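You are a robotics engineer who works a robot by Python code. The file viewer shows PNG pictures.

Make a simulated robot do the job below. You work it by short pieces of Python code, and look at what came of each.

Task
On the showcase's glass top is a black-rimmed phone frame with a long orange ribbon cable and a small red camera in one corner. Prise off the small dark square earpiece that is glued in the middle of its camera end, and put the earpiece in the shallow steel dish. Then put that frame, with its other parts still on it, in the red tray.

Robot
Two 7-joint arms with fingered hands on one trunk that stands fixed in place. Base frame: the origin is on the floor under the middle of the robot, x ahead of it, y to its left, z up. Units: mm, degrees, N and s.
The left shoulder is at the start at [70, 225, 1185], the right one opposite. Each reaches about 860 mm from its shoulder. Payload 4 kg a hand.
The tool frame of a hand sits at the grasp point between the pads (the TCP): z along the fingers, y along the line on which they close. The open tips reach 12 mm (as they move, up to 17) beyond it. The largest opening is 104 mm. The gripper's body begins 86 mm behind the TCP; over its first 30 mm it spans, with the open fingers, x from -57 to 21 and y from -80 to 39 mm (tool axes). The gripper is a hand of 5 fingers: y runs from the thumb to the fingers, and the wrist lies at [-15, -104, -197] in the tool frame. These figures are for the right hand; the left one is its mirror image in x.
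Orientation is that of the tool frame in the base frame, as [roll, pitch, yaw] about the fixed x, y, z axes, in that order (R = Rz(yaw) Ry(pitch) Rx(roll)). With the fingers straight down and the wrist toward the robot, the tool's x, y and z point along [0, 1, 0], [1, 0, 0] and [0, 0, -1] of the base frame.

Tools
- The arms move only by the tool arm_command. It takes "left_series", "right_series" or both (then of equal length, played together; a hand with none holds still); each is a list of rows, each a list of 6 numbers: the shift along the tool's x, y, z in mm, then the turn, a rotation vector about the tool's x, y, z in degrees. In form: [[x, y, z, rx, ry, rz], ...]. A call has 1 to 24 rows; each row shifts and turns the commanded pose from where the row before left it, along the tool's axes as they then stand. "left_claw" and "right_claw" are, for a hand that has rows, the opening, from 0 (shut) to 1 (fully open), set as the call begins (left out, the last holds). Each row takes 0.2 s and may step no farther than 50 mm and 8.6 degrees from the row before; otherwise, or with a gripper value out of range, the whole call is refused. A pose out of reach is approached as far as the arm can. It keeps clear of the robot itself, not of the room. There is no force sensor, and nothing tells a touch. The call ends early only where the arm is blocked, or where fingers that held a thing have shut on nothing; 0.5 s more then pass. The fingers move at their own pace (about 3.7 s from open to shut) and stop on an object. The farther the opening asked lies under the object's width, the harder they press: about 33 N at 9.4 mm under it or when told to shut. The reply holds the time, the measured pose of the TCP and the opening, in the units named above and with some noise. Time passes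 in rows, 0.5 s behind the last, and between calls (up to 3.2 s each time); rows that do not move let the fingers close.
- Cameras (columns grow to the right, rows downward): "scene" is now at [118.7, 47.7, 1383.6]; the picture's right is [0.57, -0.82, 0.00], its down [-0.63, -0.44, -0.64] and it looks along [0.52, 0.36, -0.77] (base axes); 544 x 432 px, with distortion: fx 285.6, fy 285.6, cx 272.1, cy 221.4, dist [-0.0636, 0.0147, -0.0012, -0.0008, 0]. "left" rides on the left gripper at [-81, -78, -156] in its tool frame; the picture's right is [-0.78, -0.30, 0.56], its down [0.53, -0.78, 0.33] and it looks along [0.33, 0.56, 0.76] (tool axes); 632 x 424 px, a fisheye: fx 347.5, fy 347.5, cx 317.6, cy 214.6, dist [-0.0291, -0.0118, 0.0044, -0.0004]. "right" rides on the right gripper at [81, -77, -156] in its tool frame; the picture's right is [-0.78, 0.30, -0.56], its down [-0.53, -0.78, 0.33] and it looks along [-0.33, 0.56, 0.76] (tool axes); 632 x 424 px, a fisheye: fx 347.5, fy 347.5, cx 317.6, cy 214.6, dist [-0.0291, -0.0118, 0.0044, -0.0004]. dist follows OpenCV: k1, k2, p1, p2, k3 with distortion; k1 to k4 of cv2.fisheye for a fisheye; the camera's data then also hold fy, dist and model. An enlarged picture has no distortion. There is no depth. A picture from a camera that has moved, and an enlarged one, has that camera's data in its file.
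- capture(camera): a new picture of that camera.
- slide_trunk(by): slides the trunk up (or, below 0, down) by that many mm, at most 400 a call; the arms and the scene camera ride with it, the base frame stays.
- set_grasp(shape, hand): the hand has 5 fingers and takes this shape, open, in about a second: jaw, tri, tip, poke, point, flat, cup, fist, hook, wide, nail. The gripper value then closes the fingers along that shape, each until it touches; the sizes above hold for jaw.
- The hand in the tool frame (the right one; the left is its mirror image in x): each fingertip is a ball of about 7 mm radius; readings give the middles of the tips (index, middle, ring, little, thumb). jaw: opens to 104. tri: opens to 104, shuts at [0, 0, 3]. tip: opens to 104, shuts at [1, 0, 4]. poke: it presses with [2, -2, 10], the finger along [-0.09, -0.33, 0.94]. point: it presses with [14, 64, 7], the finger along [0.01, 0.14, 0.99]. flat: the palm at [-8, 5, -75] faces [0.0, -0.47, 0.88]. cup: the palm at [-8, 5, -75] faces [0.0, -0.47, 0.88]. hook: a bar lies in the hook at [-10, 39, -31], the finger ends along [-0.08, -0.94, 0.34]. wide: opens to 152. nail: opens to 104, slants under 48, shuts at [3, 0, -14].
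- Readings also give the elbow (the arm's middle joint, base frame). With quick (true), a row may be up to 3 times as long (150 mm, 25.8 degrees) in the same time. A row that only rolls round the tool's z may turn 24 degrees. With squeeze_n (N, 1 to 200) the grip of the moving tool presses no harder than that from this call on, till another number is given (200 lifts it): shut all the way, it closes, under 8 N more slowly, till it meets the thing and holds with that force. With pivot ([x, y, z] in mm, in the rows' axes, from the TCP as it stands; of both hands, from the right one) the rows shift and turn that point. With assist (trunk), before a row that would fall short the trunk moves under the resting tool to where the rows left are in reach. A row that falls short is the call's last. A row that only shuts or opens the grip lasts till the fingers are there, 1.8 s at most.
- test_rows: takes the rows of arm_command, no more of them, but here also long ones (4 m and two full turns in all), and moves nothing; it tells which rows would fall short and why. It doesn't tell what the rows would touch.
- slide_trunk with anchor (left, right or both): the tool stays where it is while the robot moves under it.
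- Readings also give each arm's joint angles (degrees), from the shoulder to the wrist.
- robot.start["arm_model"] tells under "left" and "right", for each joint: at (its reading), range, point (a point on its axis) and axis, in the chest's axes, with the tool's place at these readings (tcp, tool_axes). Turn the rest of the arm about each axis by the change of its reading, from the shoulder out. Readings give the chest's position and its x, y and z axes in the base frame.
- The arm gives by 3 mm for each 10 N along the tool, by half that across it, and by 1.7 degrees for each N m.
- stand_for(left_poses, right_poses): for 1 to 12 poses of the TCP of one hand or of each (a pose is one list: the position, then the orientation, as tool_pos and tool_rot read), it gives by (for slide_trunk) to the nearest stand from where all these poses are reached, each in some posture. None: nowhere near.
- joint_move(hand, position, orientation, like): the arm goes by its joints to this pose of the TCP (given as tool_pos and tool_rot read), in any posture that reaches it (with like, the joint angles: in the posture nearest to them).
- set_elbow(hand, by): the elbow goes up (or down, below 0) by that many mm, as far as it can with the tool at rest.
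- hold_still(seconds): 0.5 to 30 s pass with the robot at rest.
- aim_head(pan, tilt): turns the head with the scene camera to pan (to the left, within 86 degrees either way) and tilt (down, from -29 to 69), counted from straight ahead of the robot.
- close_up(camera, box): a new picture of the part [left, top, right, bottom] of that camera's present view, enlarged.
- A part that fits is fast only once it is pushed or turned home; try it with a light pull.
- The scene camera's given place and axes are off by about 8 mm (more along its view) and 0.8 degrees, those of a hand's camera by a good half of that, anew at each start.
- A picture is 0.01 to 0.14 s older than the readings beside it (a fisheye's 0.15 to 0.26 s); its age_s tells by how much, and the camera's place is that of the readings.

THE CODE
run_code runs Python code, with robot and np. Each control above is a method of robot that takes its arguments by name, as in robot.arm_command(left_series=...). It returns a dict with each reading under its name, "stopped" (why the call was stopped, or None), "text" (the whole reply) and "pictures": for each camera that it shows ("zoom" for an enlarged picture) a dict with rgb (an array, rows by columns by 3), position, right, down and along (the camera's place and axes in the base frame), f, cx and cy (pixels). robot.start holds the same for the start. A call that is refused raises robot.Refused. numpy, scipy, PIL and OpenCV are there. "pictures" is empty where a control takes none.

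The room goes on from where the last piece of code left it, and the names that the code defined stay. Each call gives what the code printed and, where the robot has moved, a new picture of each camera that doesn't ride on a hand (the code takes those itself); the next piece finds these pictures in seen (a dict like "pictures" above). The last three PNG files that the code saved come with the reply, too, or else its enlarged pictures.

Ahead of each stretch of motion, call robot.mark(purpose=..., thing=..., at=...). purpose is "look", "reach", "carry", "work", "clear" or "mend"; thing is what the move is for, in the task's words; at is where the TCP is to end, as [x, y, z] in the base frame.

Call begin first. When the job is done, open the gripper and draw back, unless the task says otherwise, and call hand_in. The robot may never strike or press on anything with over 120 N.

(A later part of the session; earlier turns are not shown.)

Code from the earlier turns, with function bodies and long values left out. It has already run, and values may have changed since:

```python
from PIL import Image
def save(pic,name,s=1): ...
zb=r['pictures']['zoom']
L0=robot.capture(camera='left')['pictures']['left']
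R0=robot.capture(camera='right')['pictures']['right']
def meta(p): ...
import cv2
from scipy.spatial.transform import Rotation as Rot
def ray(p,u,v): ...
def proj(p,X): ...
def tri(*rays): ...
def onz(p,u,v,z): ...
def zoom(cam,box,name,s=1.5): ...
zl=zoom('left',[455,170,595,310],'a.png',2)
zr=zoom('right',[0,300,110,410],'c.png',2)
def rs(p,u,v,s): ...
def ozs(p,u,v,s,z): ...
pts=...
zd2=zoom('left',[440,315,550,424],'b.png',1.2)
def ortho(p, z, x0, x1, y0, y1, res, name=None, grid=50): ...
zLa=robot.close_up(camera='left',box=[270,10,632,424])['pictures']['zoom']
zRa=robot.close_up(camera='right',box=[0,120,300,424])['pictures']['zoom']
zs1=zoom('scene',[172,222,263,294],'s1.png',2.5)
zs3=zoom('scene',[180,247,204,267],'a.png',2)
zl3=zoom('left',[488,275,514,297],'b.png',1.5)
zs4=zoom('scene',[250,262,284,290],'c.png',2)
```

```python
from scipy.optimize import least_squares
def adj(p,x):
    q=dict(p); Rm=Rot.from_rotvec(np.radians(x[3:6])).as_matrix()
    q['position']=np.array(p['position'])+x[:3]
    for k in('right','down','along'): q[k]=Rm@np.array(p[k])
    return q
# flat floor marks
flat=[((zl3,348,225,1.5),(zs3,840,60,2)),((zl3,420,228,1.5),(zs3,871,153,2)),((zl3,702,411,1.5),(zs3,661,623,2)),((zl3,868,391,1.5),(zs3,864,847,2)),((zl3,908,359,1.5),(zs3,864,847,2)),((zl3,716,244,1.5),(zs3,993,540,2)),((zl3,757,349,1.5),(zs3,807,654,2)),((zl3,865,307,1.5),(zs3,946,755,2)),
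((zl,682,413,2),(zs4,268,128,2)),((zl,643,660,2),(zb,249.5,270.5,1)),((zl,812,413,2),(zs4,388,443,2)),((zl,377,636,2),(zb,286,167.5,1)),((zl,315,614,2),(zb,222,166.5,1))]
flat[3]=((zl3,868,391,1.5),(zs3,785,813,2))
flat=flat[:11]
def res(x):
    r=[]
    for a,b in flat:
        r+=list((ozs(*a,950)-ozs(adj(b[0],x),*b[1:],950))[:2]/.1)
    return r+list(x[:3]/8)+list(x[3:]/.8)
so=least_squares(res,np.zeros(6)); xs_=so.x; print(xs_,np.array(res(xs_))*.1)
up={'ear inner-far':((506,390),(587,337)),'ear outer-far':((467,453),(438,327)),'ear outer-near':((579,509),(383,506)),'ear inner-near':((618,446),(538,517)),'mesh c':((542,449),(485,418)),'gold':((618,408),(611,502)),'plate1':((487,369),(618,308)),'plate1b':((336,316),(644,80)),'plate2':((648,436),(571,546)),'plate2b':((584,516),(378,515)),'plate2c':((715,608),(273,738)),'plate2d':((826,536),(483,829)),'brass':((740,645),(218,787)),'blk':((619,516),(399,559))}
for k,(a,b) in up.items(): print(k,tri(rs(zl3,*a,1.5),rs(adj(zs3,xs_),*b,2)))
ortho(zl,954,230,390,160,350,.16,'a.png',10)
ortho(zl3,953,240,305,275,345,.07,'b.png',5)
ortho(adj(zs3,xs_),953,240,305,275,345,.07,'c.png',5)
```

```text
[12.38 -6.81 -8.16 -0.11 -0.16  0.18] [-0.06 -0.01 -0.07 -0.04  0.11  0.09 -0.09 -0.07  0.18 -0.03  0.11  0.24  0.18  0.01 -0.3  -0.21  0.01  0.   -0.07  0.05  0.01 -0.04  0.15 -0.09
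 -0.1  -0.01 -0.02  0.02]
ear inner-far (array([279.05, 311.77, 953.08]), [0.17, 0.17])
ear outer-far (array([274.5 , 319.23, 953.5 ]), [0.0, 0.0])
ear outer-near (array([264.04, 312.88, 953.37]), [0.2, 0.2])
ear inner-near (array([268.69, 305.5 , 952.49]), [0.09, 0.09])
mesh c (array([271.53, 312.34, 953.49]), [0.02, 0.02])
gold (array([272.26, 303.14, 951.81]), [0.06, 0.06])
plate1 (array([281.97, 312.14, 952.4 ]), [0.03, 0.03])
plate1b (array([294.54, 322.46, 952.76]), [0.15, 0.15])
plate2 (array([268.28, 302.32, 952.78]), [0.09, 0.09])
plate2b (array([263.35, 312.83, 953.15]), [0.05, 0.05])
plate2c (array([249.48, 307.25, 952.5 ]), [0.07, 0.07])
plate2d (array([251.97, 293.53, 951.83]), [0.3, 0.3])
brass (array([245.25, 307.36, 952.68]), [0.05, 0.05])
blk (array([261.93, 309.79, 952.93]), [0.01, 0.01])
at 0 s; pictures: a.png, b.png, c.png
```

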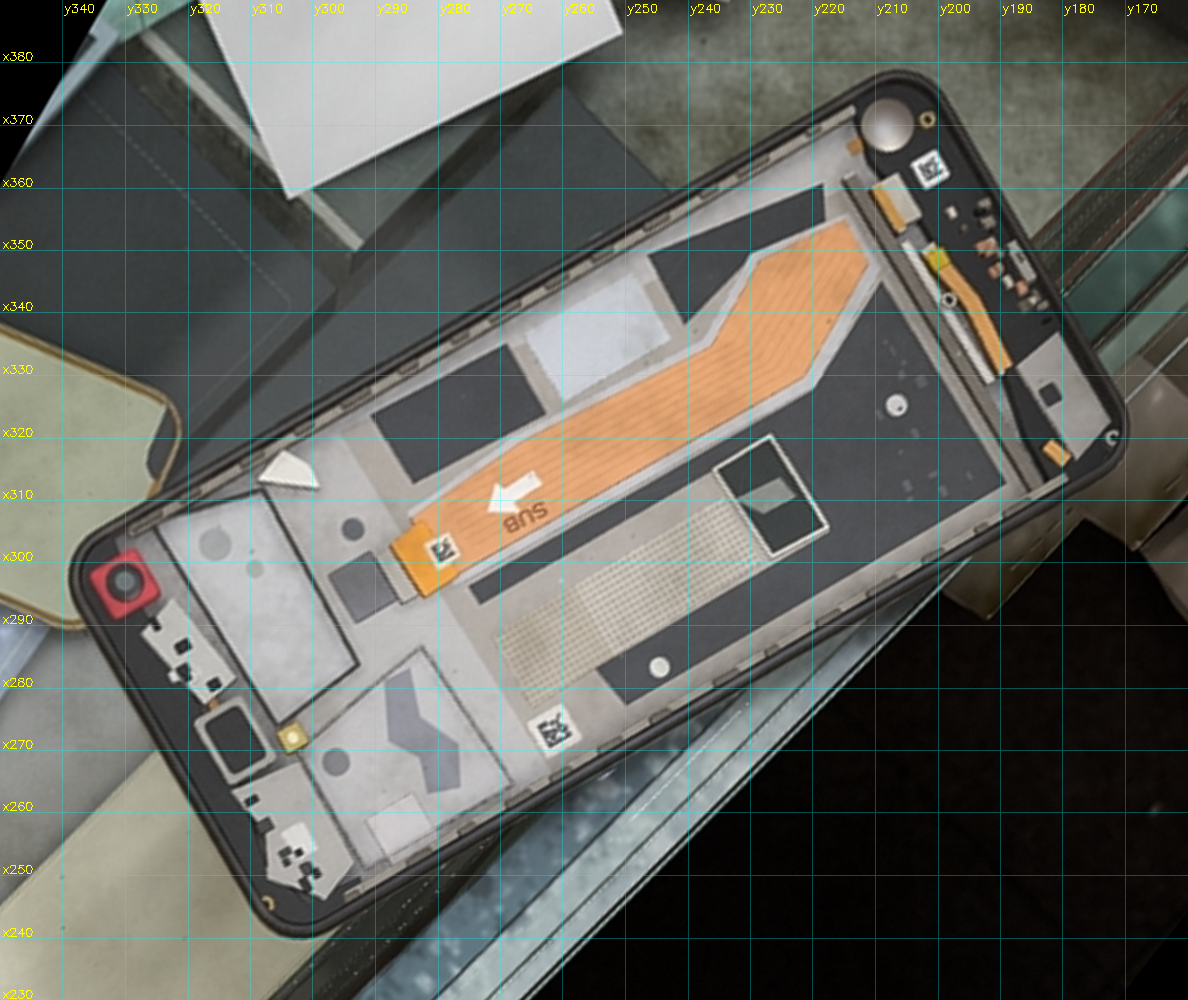

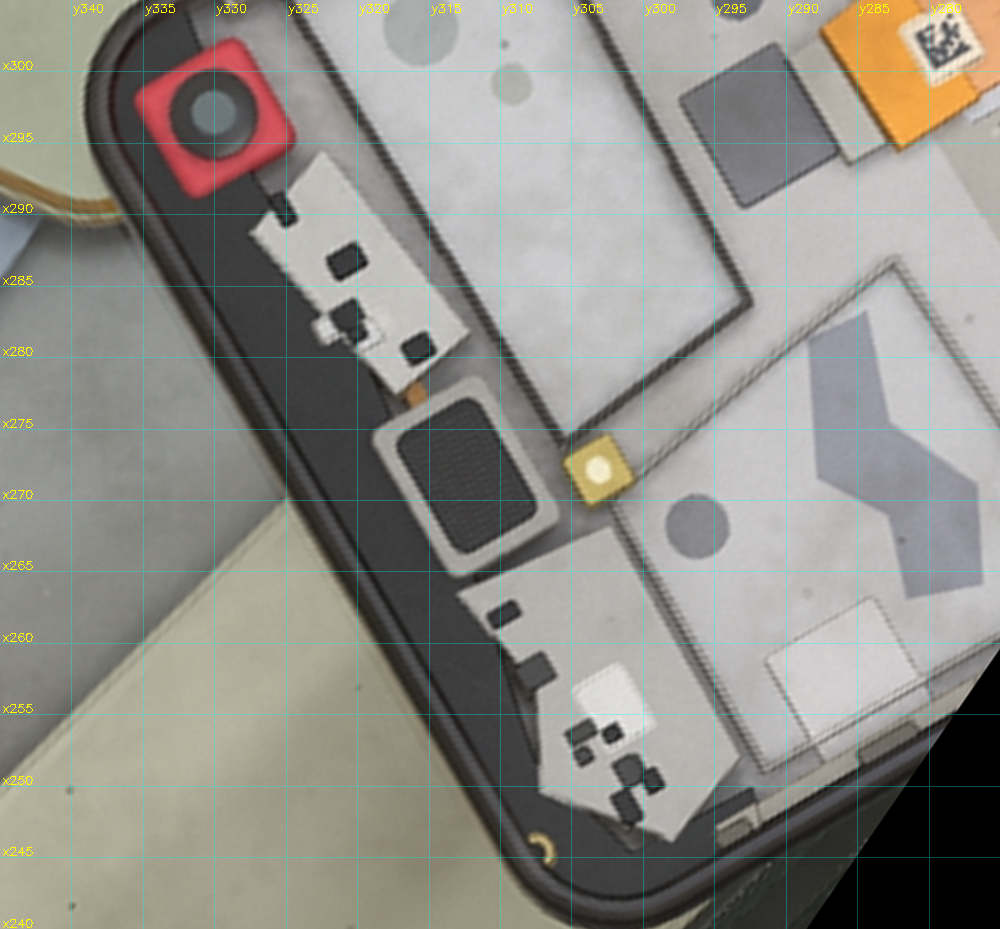

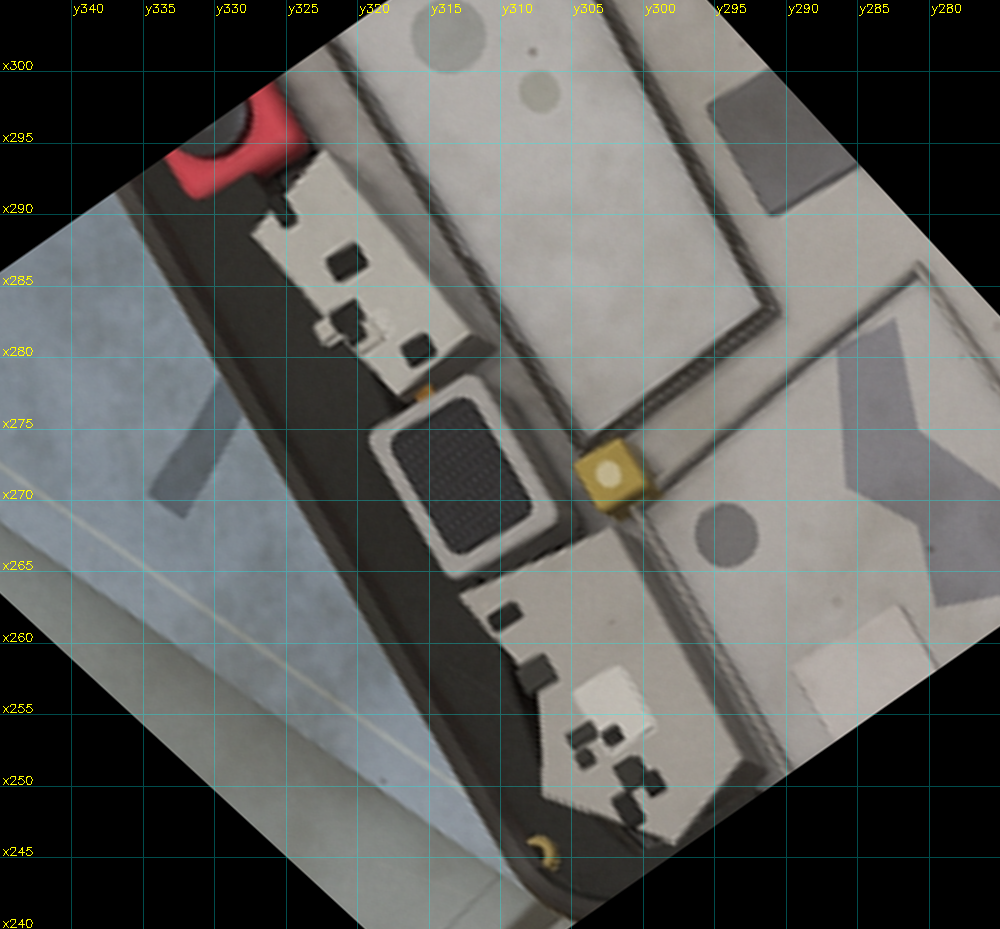

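```python
def RM(rpy): return Rot.from_euler('xyz',rpy,degrees=True)
cmd={'left':(np.array([269.8,405.9,1279.4]),RM([180,0,90])),'right':(np.array([498.2,43.3,1256.0]),RM([180,0,90]))}
def rows_from(start,poses):
    p,R=start; out=[]
    for q,S in poses:
        out.append([float(x) for x in np.r_[R.inv().apply(q-p),np.degrees((R.inv()*S).as_rotvec())]]); p,R=q,S
    return out
def line(start,end,n,ease=True):
    p,R=start;q,S=end; rv=(R.inv()*S).as_rotvec(); o=[]
    for i in range(1,n+1):
        t=i/n
        if ease: t=0.35*t+0.65*(3*t*t-2*t**3)
        o.append((p+(np.array(q,float)-p)*t,R*Rot.from_rotvec(rv*t)))
    return o
def bez(start,ctrl,end,n):
    p,R=start;q,S=end; rv=(R.inv()*S).as_rotvec(); o=[]
    C=[np.array(c,float) for c in [p]+list(ctrl)+[q]]
    def B(t):
        c=C
        while len(c)>1: c=[c[i]*(1-t)+c[i+1]*t for i in range(len(c)-1)]
        return c[0]
    T=np.linspace(0,1,400); P=np.array([B(t) for t in T]); s=np.r_[0,np.cumsum(np.linalg.norm(np.diff(P,axis=0),axis=1))]; s/=s[-1]
    for i in range(1,n+1):
        t=i/n; t=0.35*t+0.65*(3*t*t-2*t**3)
        o.append((B(np.interp(t,s,T)),R*Rot.from_rotvec(rv*t)))
    return o
E=np.array([271.6,312.4,953.2]); av=np.array([0.503,-0.864,0]); bv=np.array([0.864,0.503,0]); Z=np.array([0,0,1.])
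Lh=(E-av*8+Z*35,RM([180,0,30.2])); Rh=(E+av*100+Z*50,RM([180,0,120.2]))
lp=line(cmd['left'],Lh,14); rp=bez(cmd['right'],[Rh[0]+Z*130],Rh,14)
print(robot.test_rows(left_series=rows_from(cmd['left'],lp),right_series=rows_from(cmd['right'],rp))['text'])
print(robot.test_rows(left_series=rows_from(cmd['left'],lp+[(E-Z*17,Lh[1])]),right_series=rows_from(cmd['right'],rp+[(E+av*90+Z*3,Rh[1])]))['text'])
print(robot.stand_for(left_poses=[[271,312,936,180,0,30],[271,312,990,180,0,30],[174,376,935,180,0,30],[174,376,985,180,0,30]],right_poses=[[317,234,956,180,0,120],[500,120,1050,180,0,135],[500,120,960,180,0,135]])['text'])
```

```text
every row is in reach
left fingertips at the last pose, as now bent (base frame): [[292.0, 265.0, 986.0], [307.0, 273.0, 985.0], [322.0, 281.0, 989.0], [334.0, 291.0, 1008.0], [238.0, 369.0, 987.0]]
right fingertips at the last pose, as now bent (base frame): [[369.0, 261.0, 1001.0], [379.0, 247.0, 1000.0], [387.0, 232.0, 1004.0], [393.0, 218.0, 1023.0], [271.0, 197.0, 1002.0]]
every row is in reach
left fingertips at the last pose, as now bent (base frame): [[296.0, 258.0, 934.0], [311.0, 266.0, 933.0], [326.0, 274.0, 937.0], [338.0, 284.0, 956.0], [242.0, 363.0, 935.0]]
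right fingertips at the last pose, as now bent (base frame): [[364.0, 270.0, 954.0], [374.0, 255.0, 953.0], [382.0, 241.0, 957.0], [388.0, 227.0, 976.0], [266.0, 206.0, 955.0]]
by: 0.0
at 0 s; pictures: scene
```

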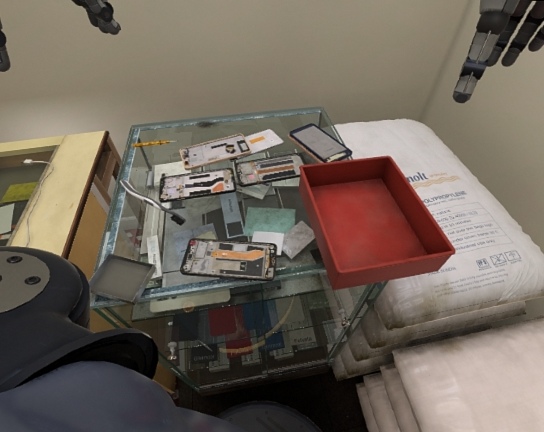

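```python
last={}
def show(r):
    for k in ['stopped','time_s']+[h+'_'+n for h in('left','right') for n in('tool_pos','tool_rot','gripper_width','fingertips','joint angles','elbow')]+['chest position']:
        if k in r: print(k,r[k])
def go(left=None,right=None,quiet=False,**kw):
    global last
    a={}
    if left: a['left_series']=rows_from(cmd['left'],left)
    if right: a['right_series']=rows_from(cmd['right'],right)
    r=robot.arm_command(**a,**kw)
    if left: cmd['left']=left[-1]
    if right: cmd['right']=right[-1]
    last=r
    if not quiet: print(r['text'])
    return r
robot.mark(purpose='reach',thing='earpiece',at=[271.6,312.4,940])
r=robot.set_grasp(shape='nail',hand='left'); print(r['left_fingertips'],r['left_gripper_width'])
Lh=(E+Z*45,RM([180,0,30.2])); Rh=(E+av*100+Z*60,RM([180,0,120.2]))
lp=bez(cmd['left'],[Lh[0]+Z*100],Lh,16); rp=bez(cmd['right'],[Rh[0]+Z*130],Rh,16)
r1=go(lp,rp,left_claw=0.18,right_claw=0.95)
L1=robot.capture(camera='left')['pictures']['left']; save(L1,'a.png',1.5)
R1=robot.capture(camera='right')['pictures']['right']; save(R1,'b.png',1.5)
```

```text
[[-1.0, 58.0, 3.6], [9.2, -4.3, -42.9], [24.7, -8.6, -49.9], [36.5, -8.9, -55.2], [-0.5, -58.5, 2.1]] 103.4
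time_s: 4.6
left_tool_pos: [272.8, 313.8, 998.1]
left_tool_rot: [-179.9, 0.1, 30.1]
left_gripper_width: 18.3
left_shape: nail
left_fingertips: [[-2.6, 15.8, -14.0], [8.8, -3.5, -47.0], [25.1, -7.1, -55.6], [35.6, -7.6, -60.8], [-3.3, -17.3, -14.8]]
left_joint angles: [78.9, 116.0, -79.3, 142.0, 116.8, -56.8, -41.1]
left_elbow: [-52.1, 531.8, 1209.6]
right_tool_pos: [321.8, 227.0, 1013.7]
right_tool_rot: [179.9, 0.1, 120.0]
right_gripper_width: 96.7
right_shape: jaw
right_fingertips: [[6.6, 51.7, 5.5], [-11.1, 56.6, 3.7], [-28.1, 56.6, 0.4], [-42.9, 55.0, -17.4], [0.3, -56.6, 2.0]]
right_joint angles: [106.0, -16.1, -93.8, 104.8, -114.7, 80.1, -83.7]
right_elbow: [370.3, -113.9, 1267.8]
left joints allow a turn about the tool's z of: [160.0, 0.0]
right joints allow a turn about the tool's z of: [10.0, -60.0]
trunk travel left (down, up): [-680.0, 260.0]
chest position: [-0.2, 0.9, 1184.2]
chest axes: [[1.0, 0.0, 0.0001], [0.0, 1.0, -0.0003], [-0.0001, 0.0003, 1.0]]
head pan, tilt: [34.7, 50.3]
at 5 s; pictures: scene, a.png, b.png
```

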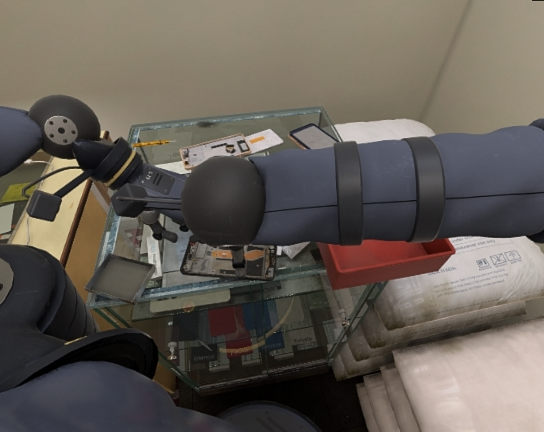

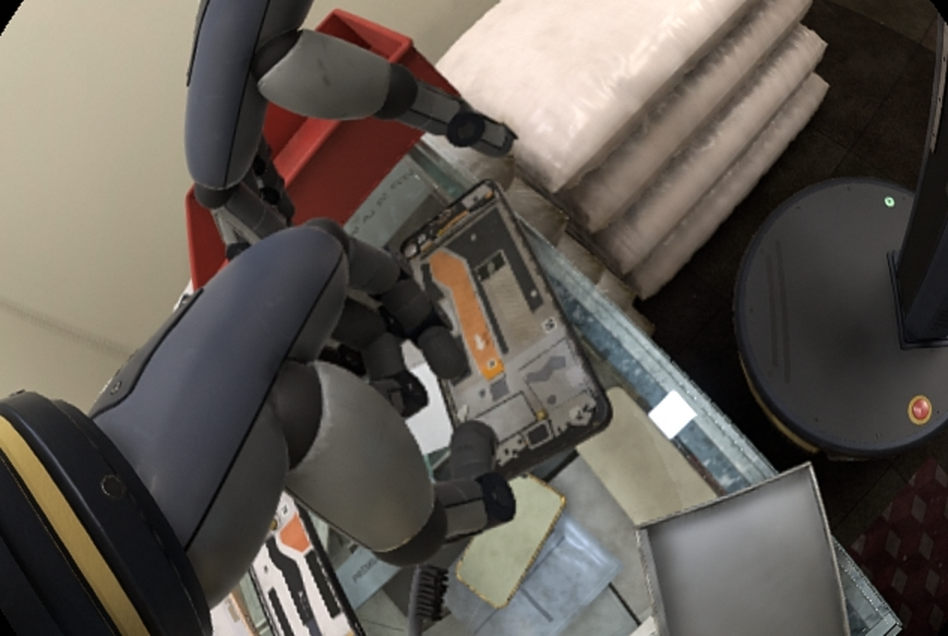

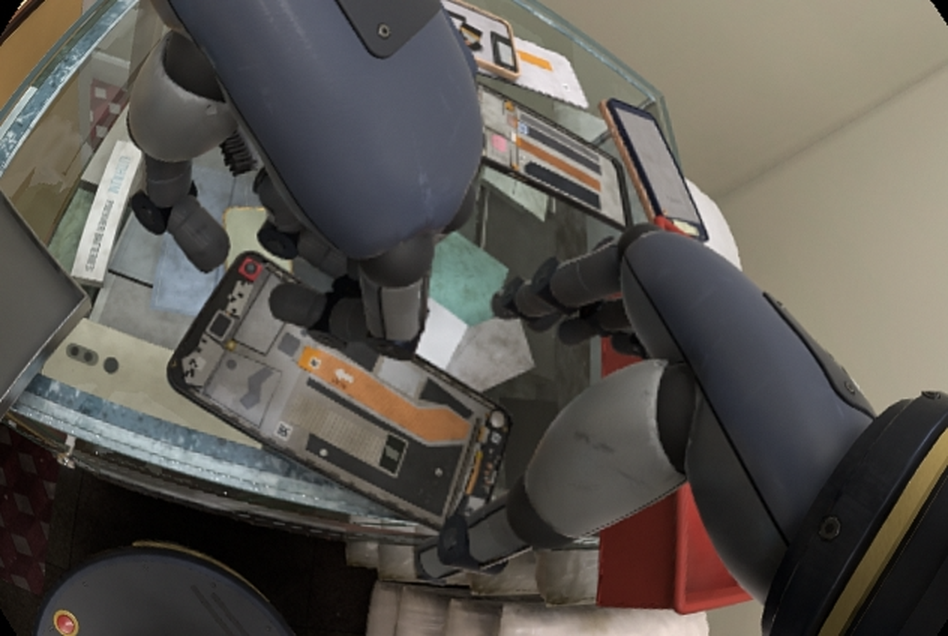

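```python
L1f=zoom('left',[255,110,425,330],'a.png',2)
R1f=zoom('right',[100,150,350,360],'b.png',2)
R1t=zoom('right',[85,110,260,250],'c.png',2)
L1t=zoom('left',[255,200,355,330],'L1t_.jpg',2)
L1e=zoom('left',[315,235,415,325],'L1e_.jpg',2)
R1e=zoom('right',[105,165,205,275],'R1e_.jpg',2)
```

```text
at 5 s; pictures: a.png, b.png, c.png
```

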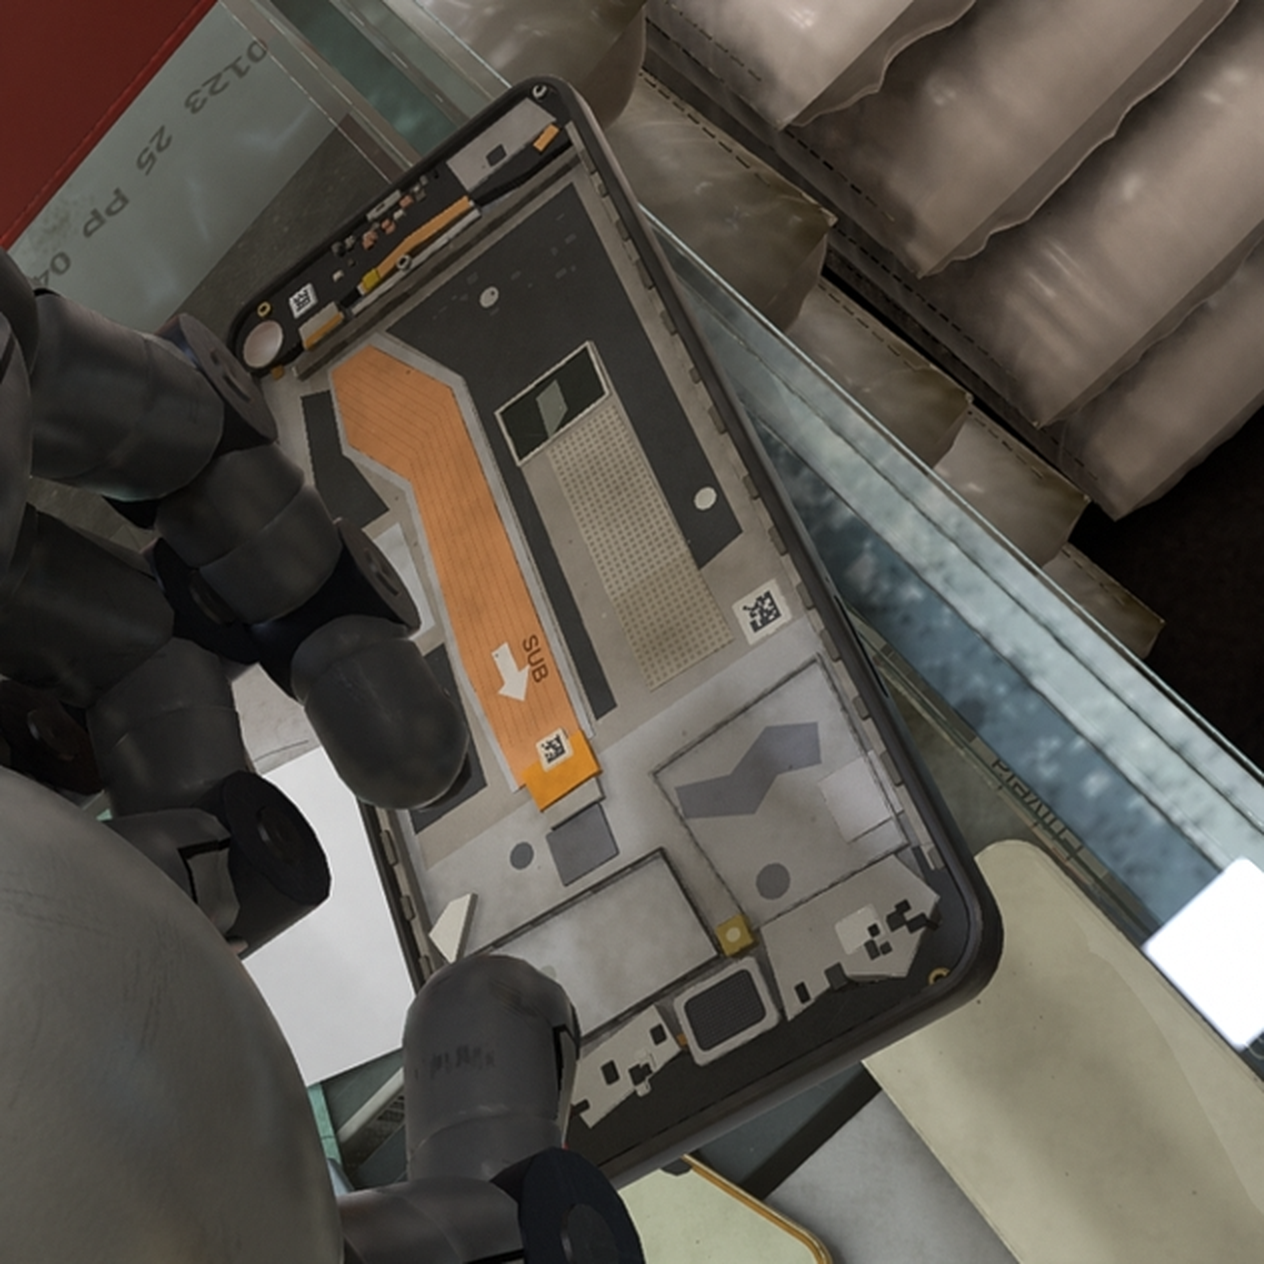

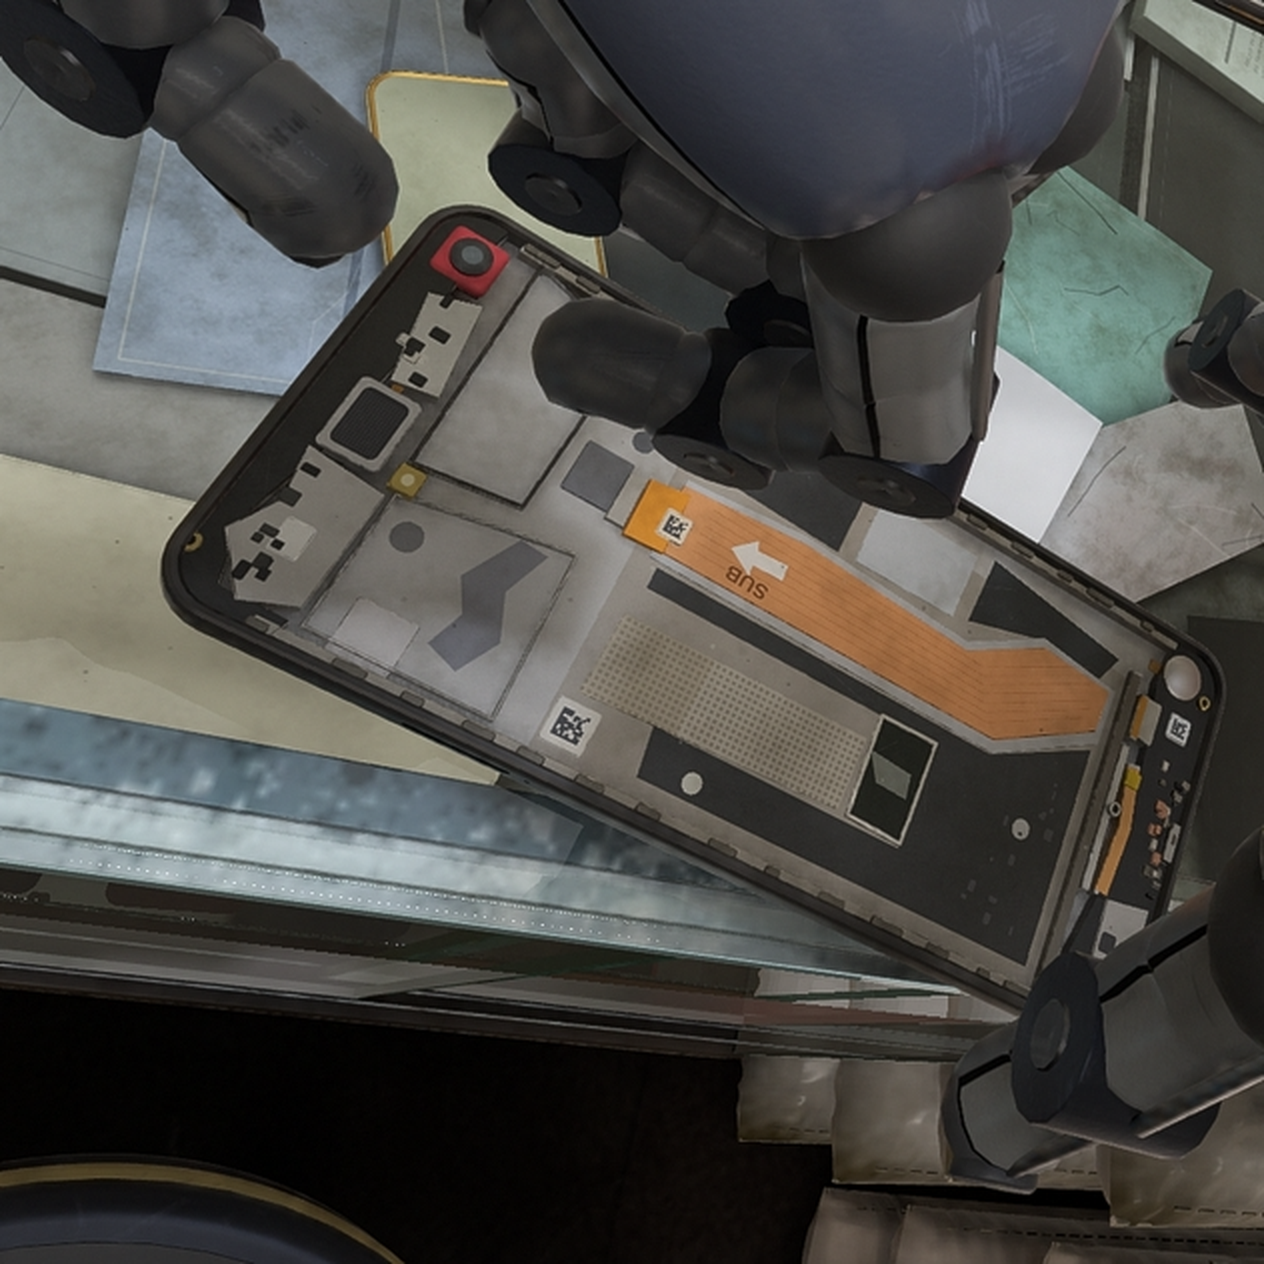

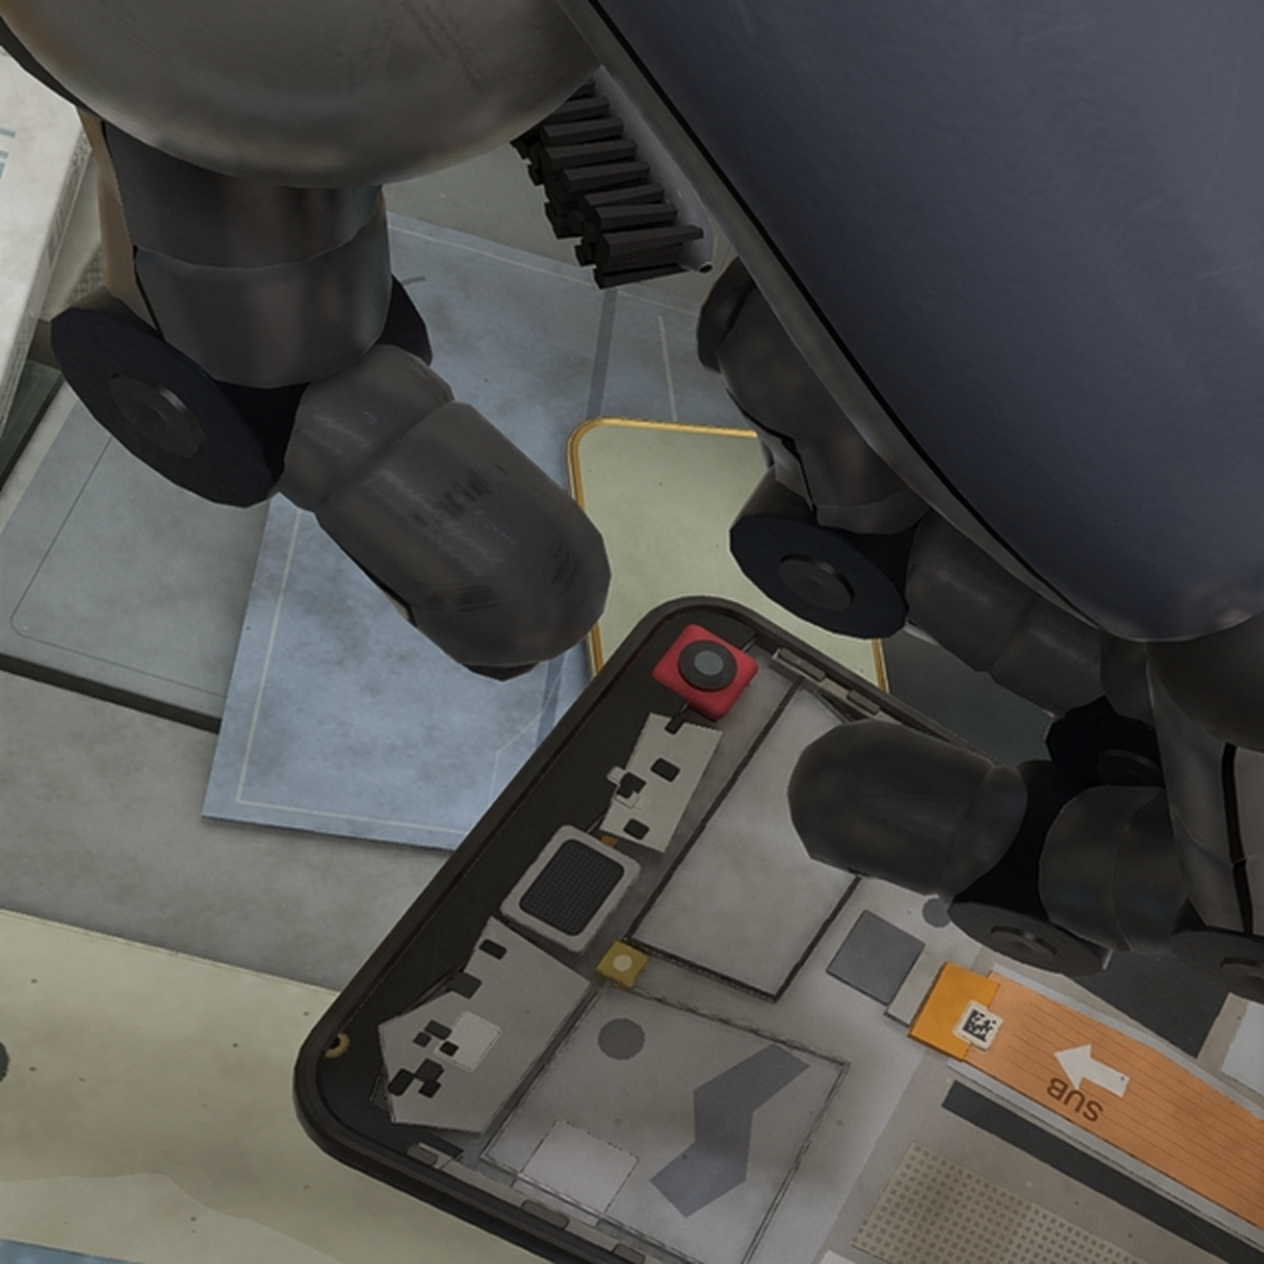

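```python
def gam(p,g=0.6):
    q=dict(p); q['rgb']=(255*(np.asarray(p['rgb'])/255.)**g).astype(np.uint8); return q
save(gam(L1t),'a.png',2);save(gam(L1e),'b.png',2);save(gam(R1e),'c.png',2)
```

```text
at 5 s; pictures: a.png, b.png, c.png
```

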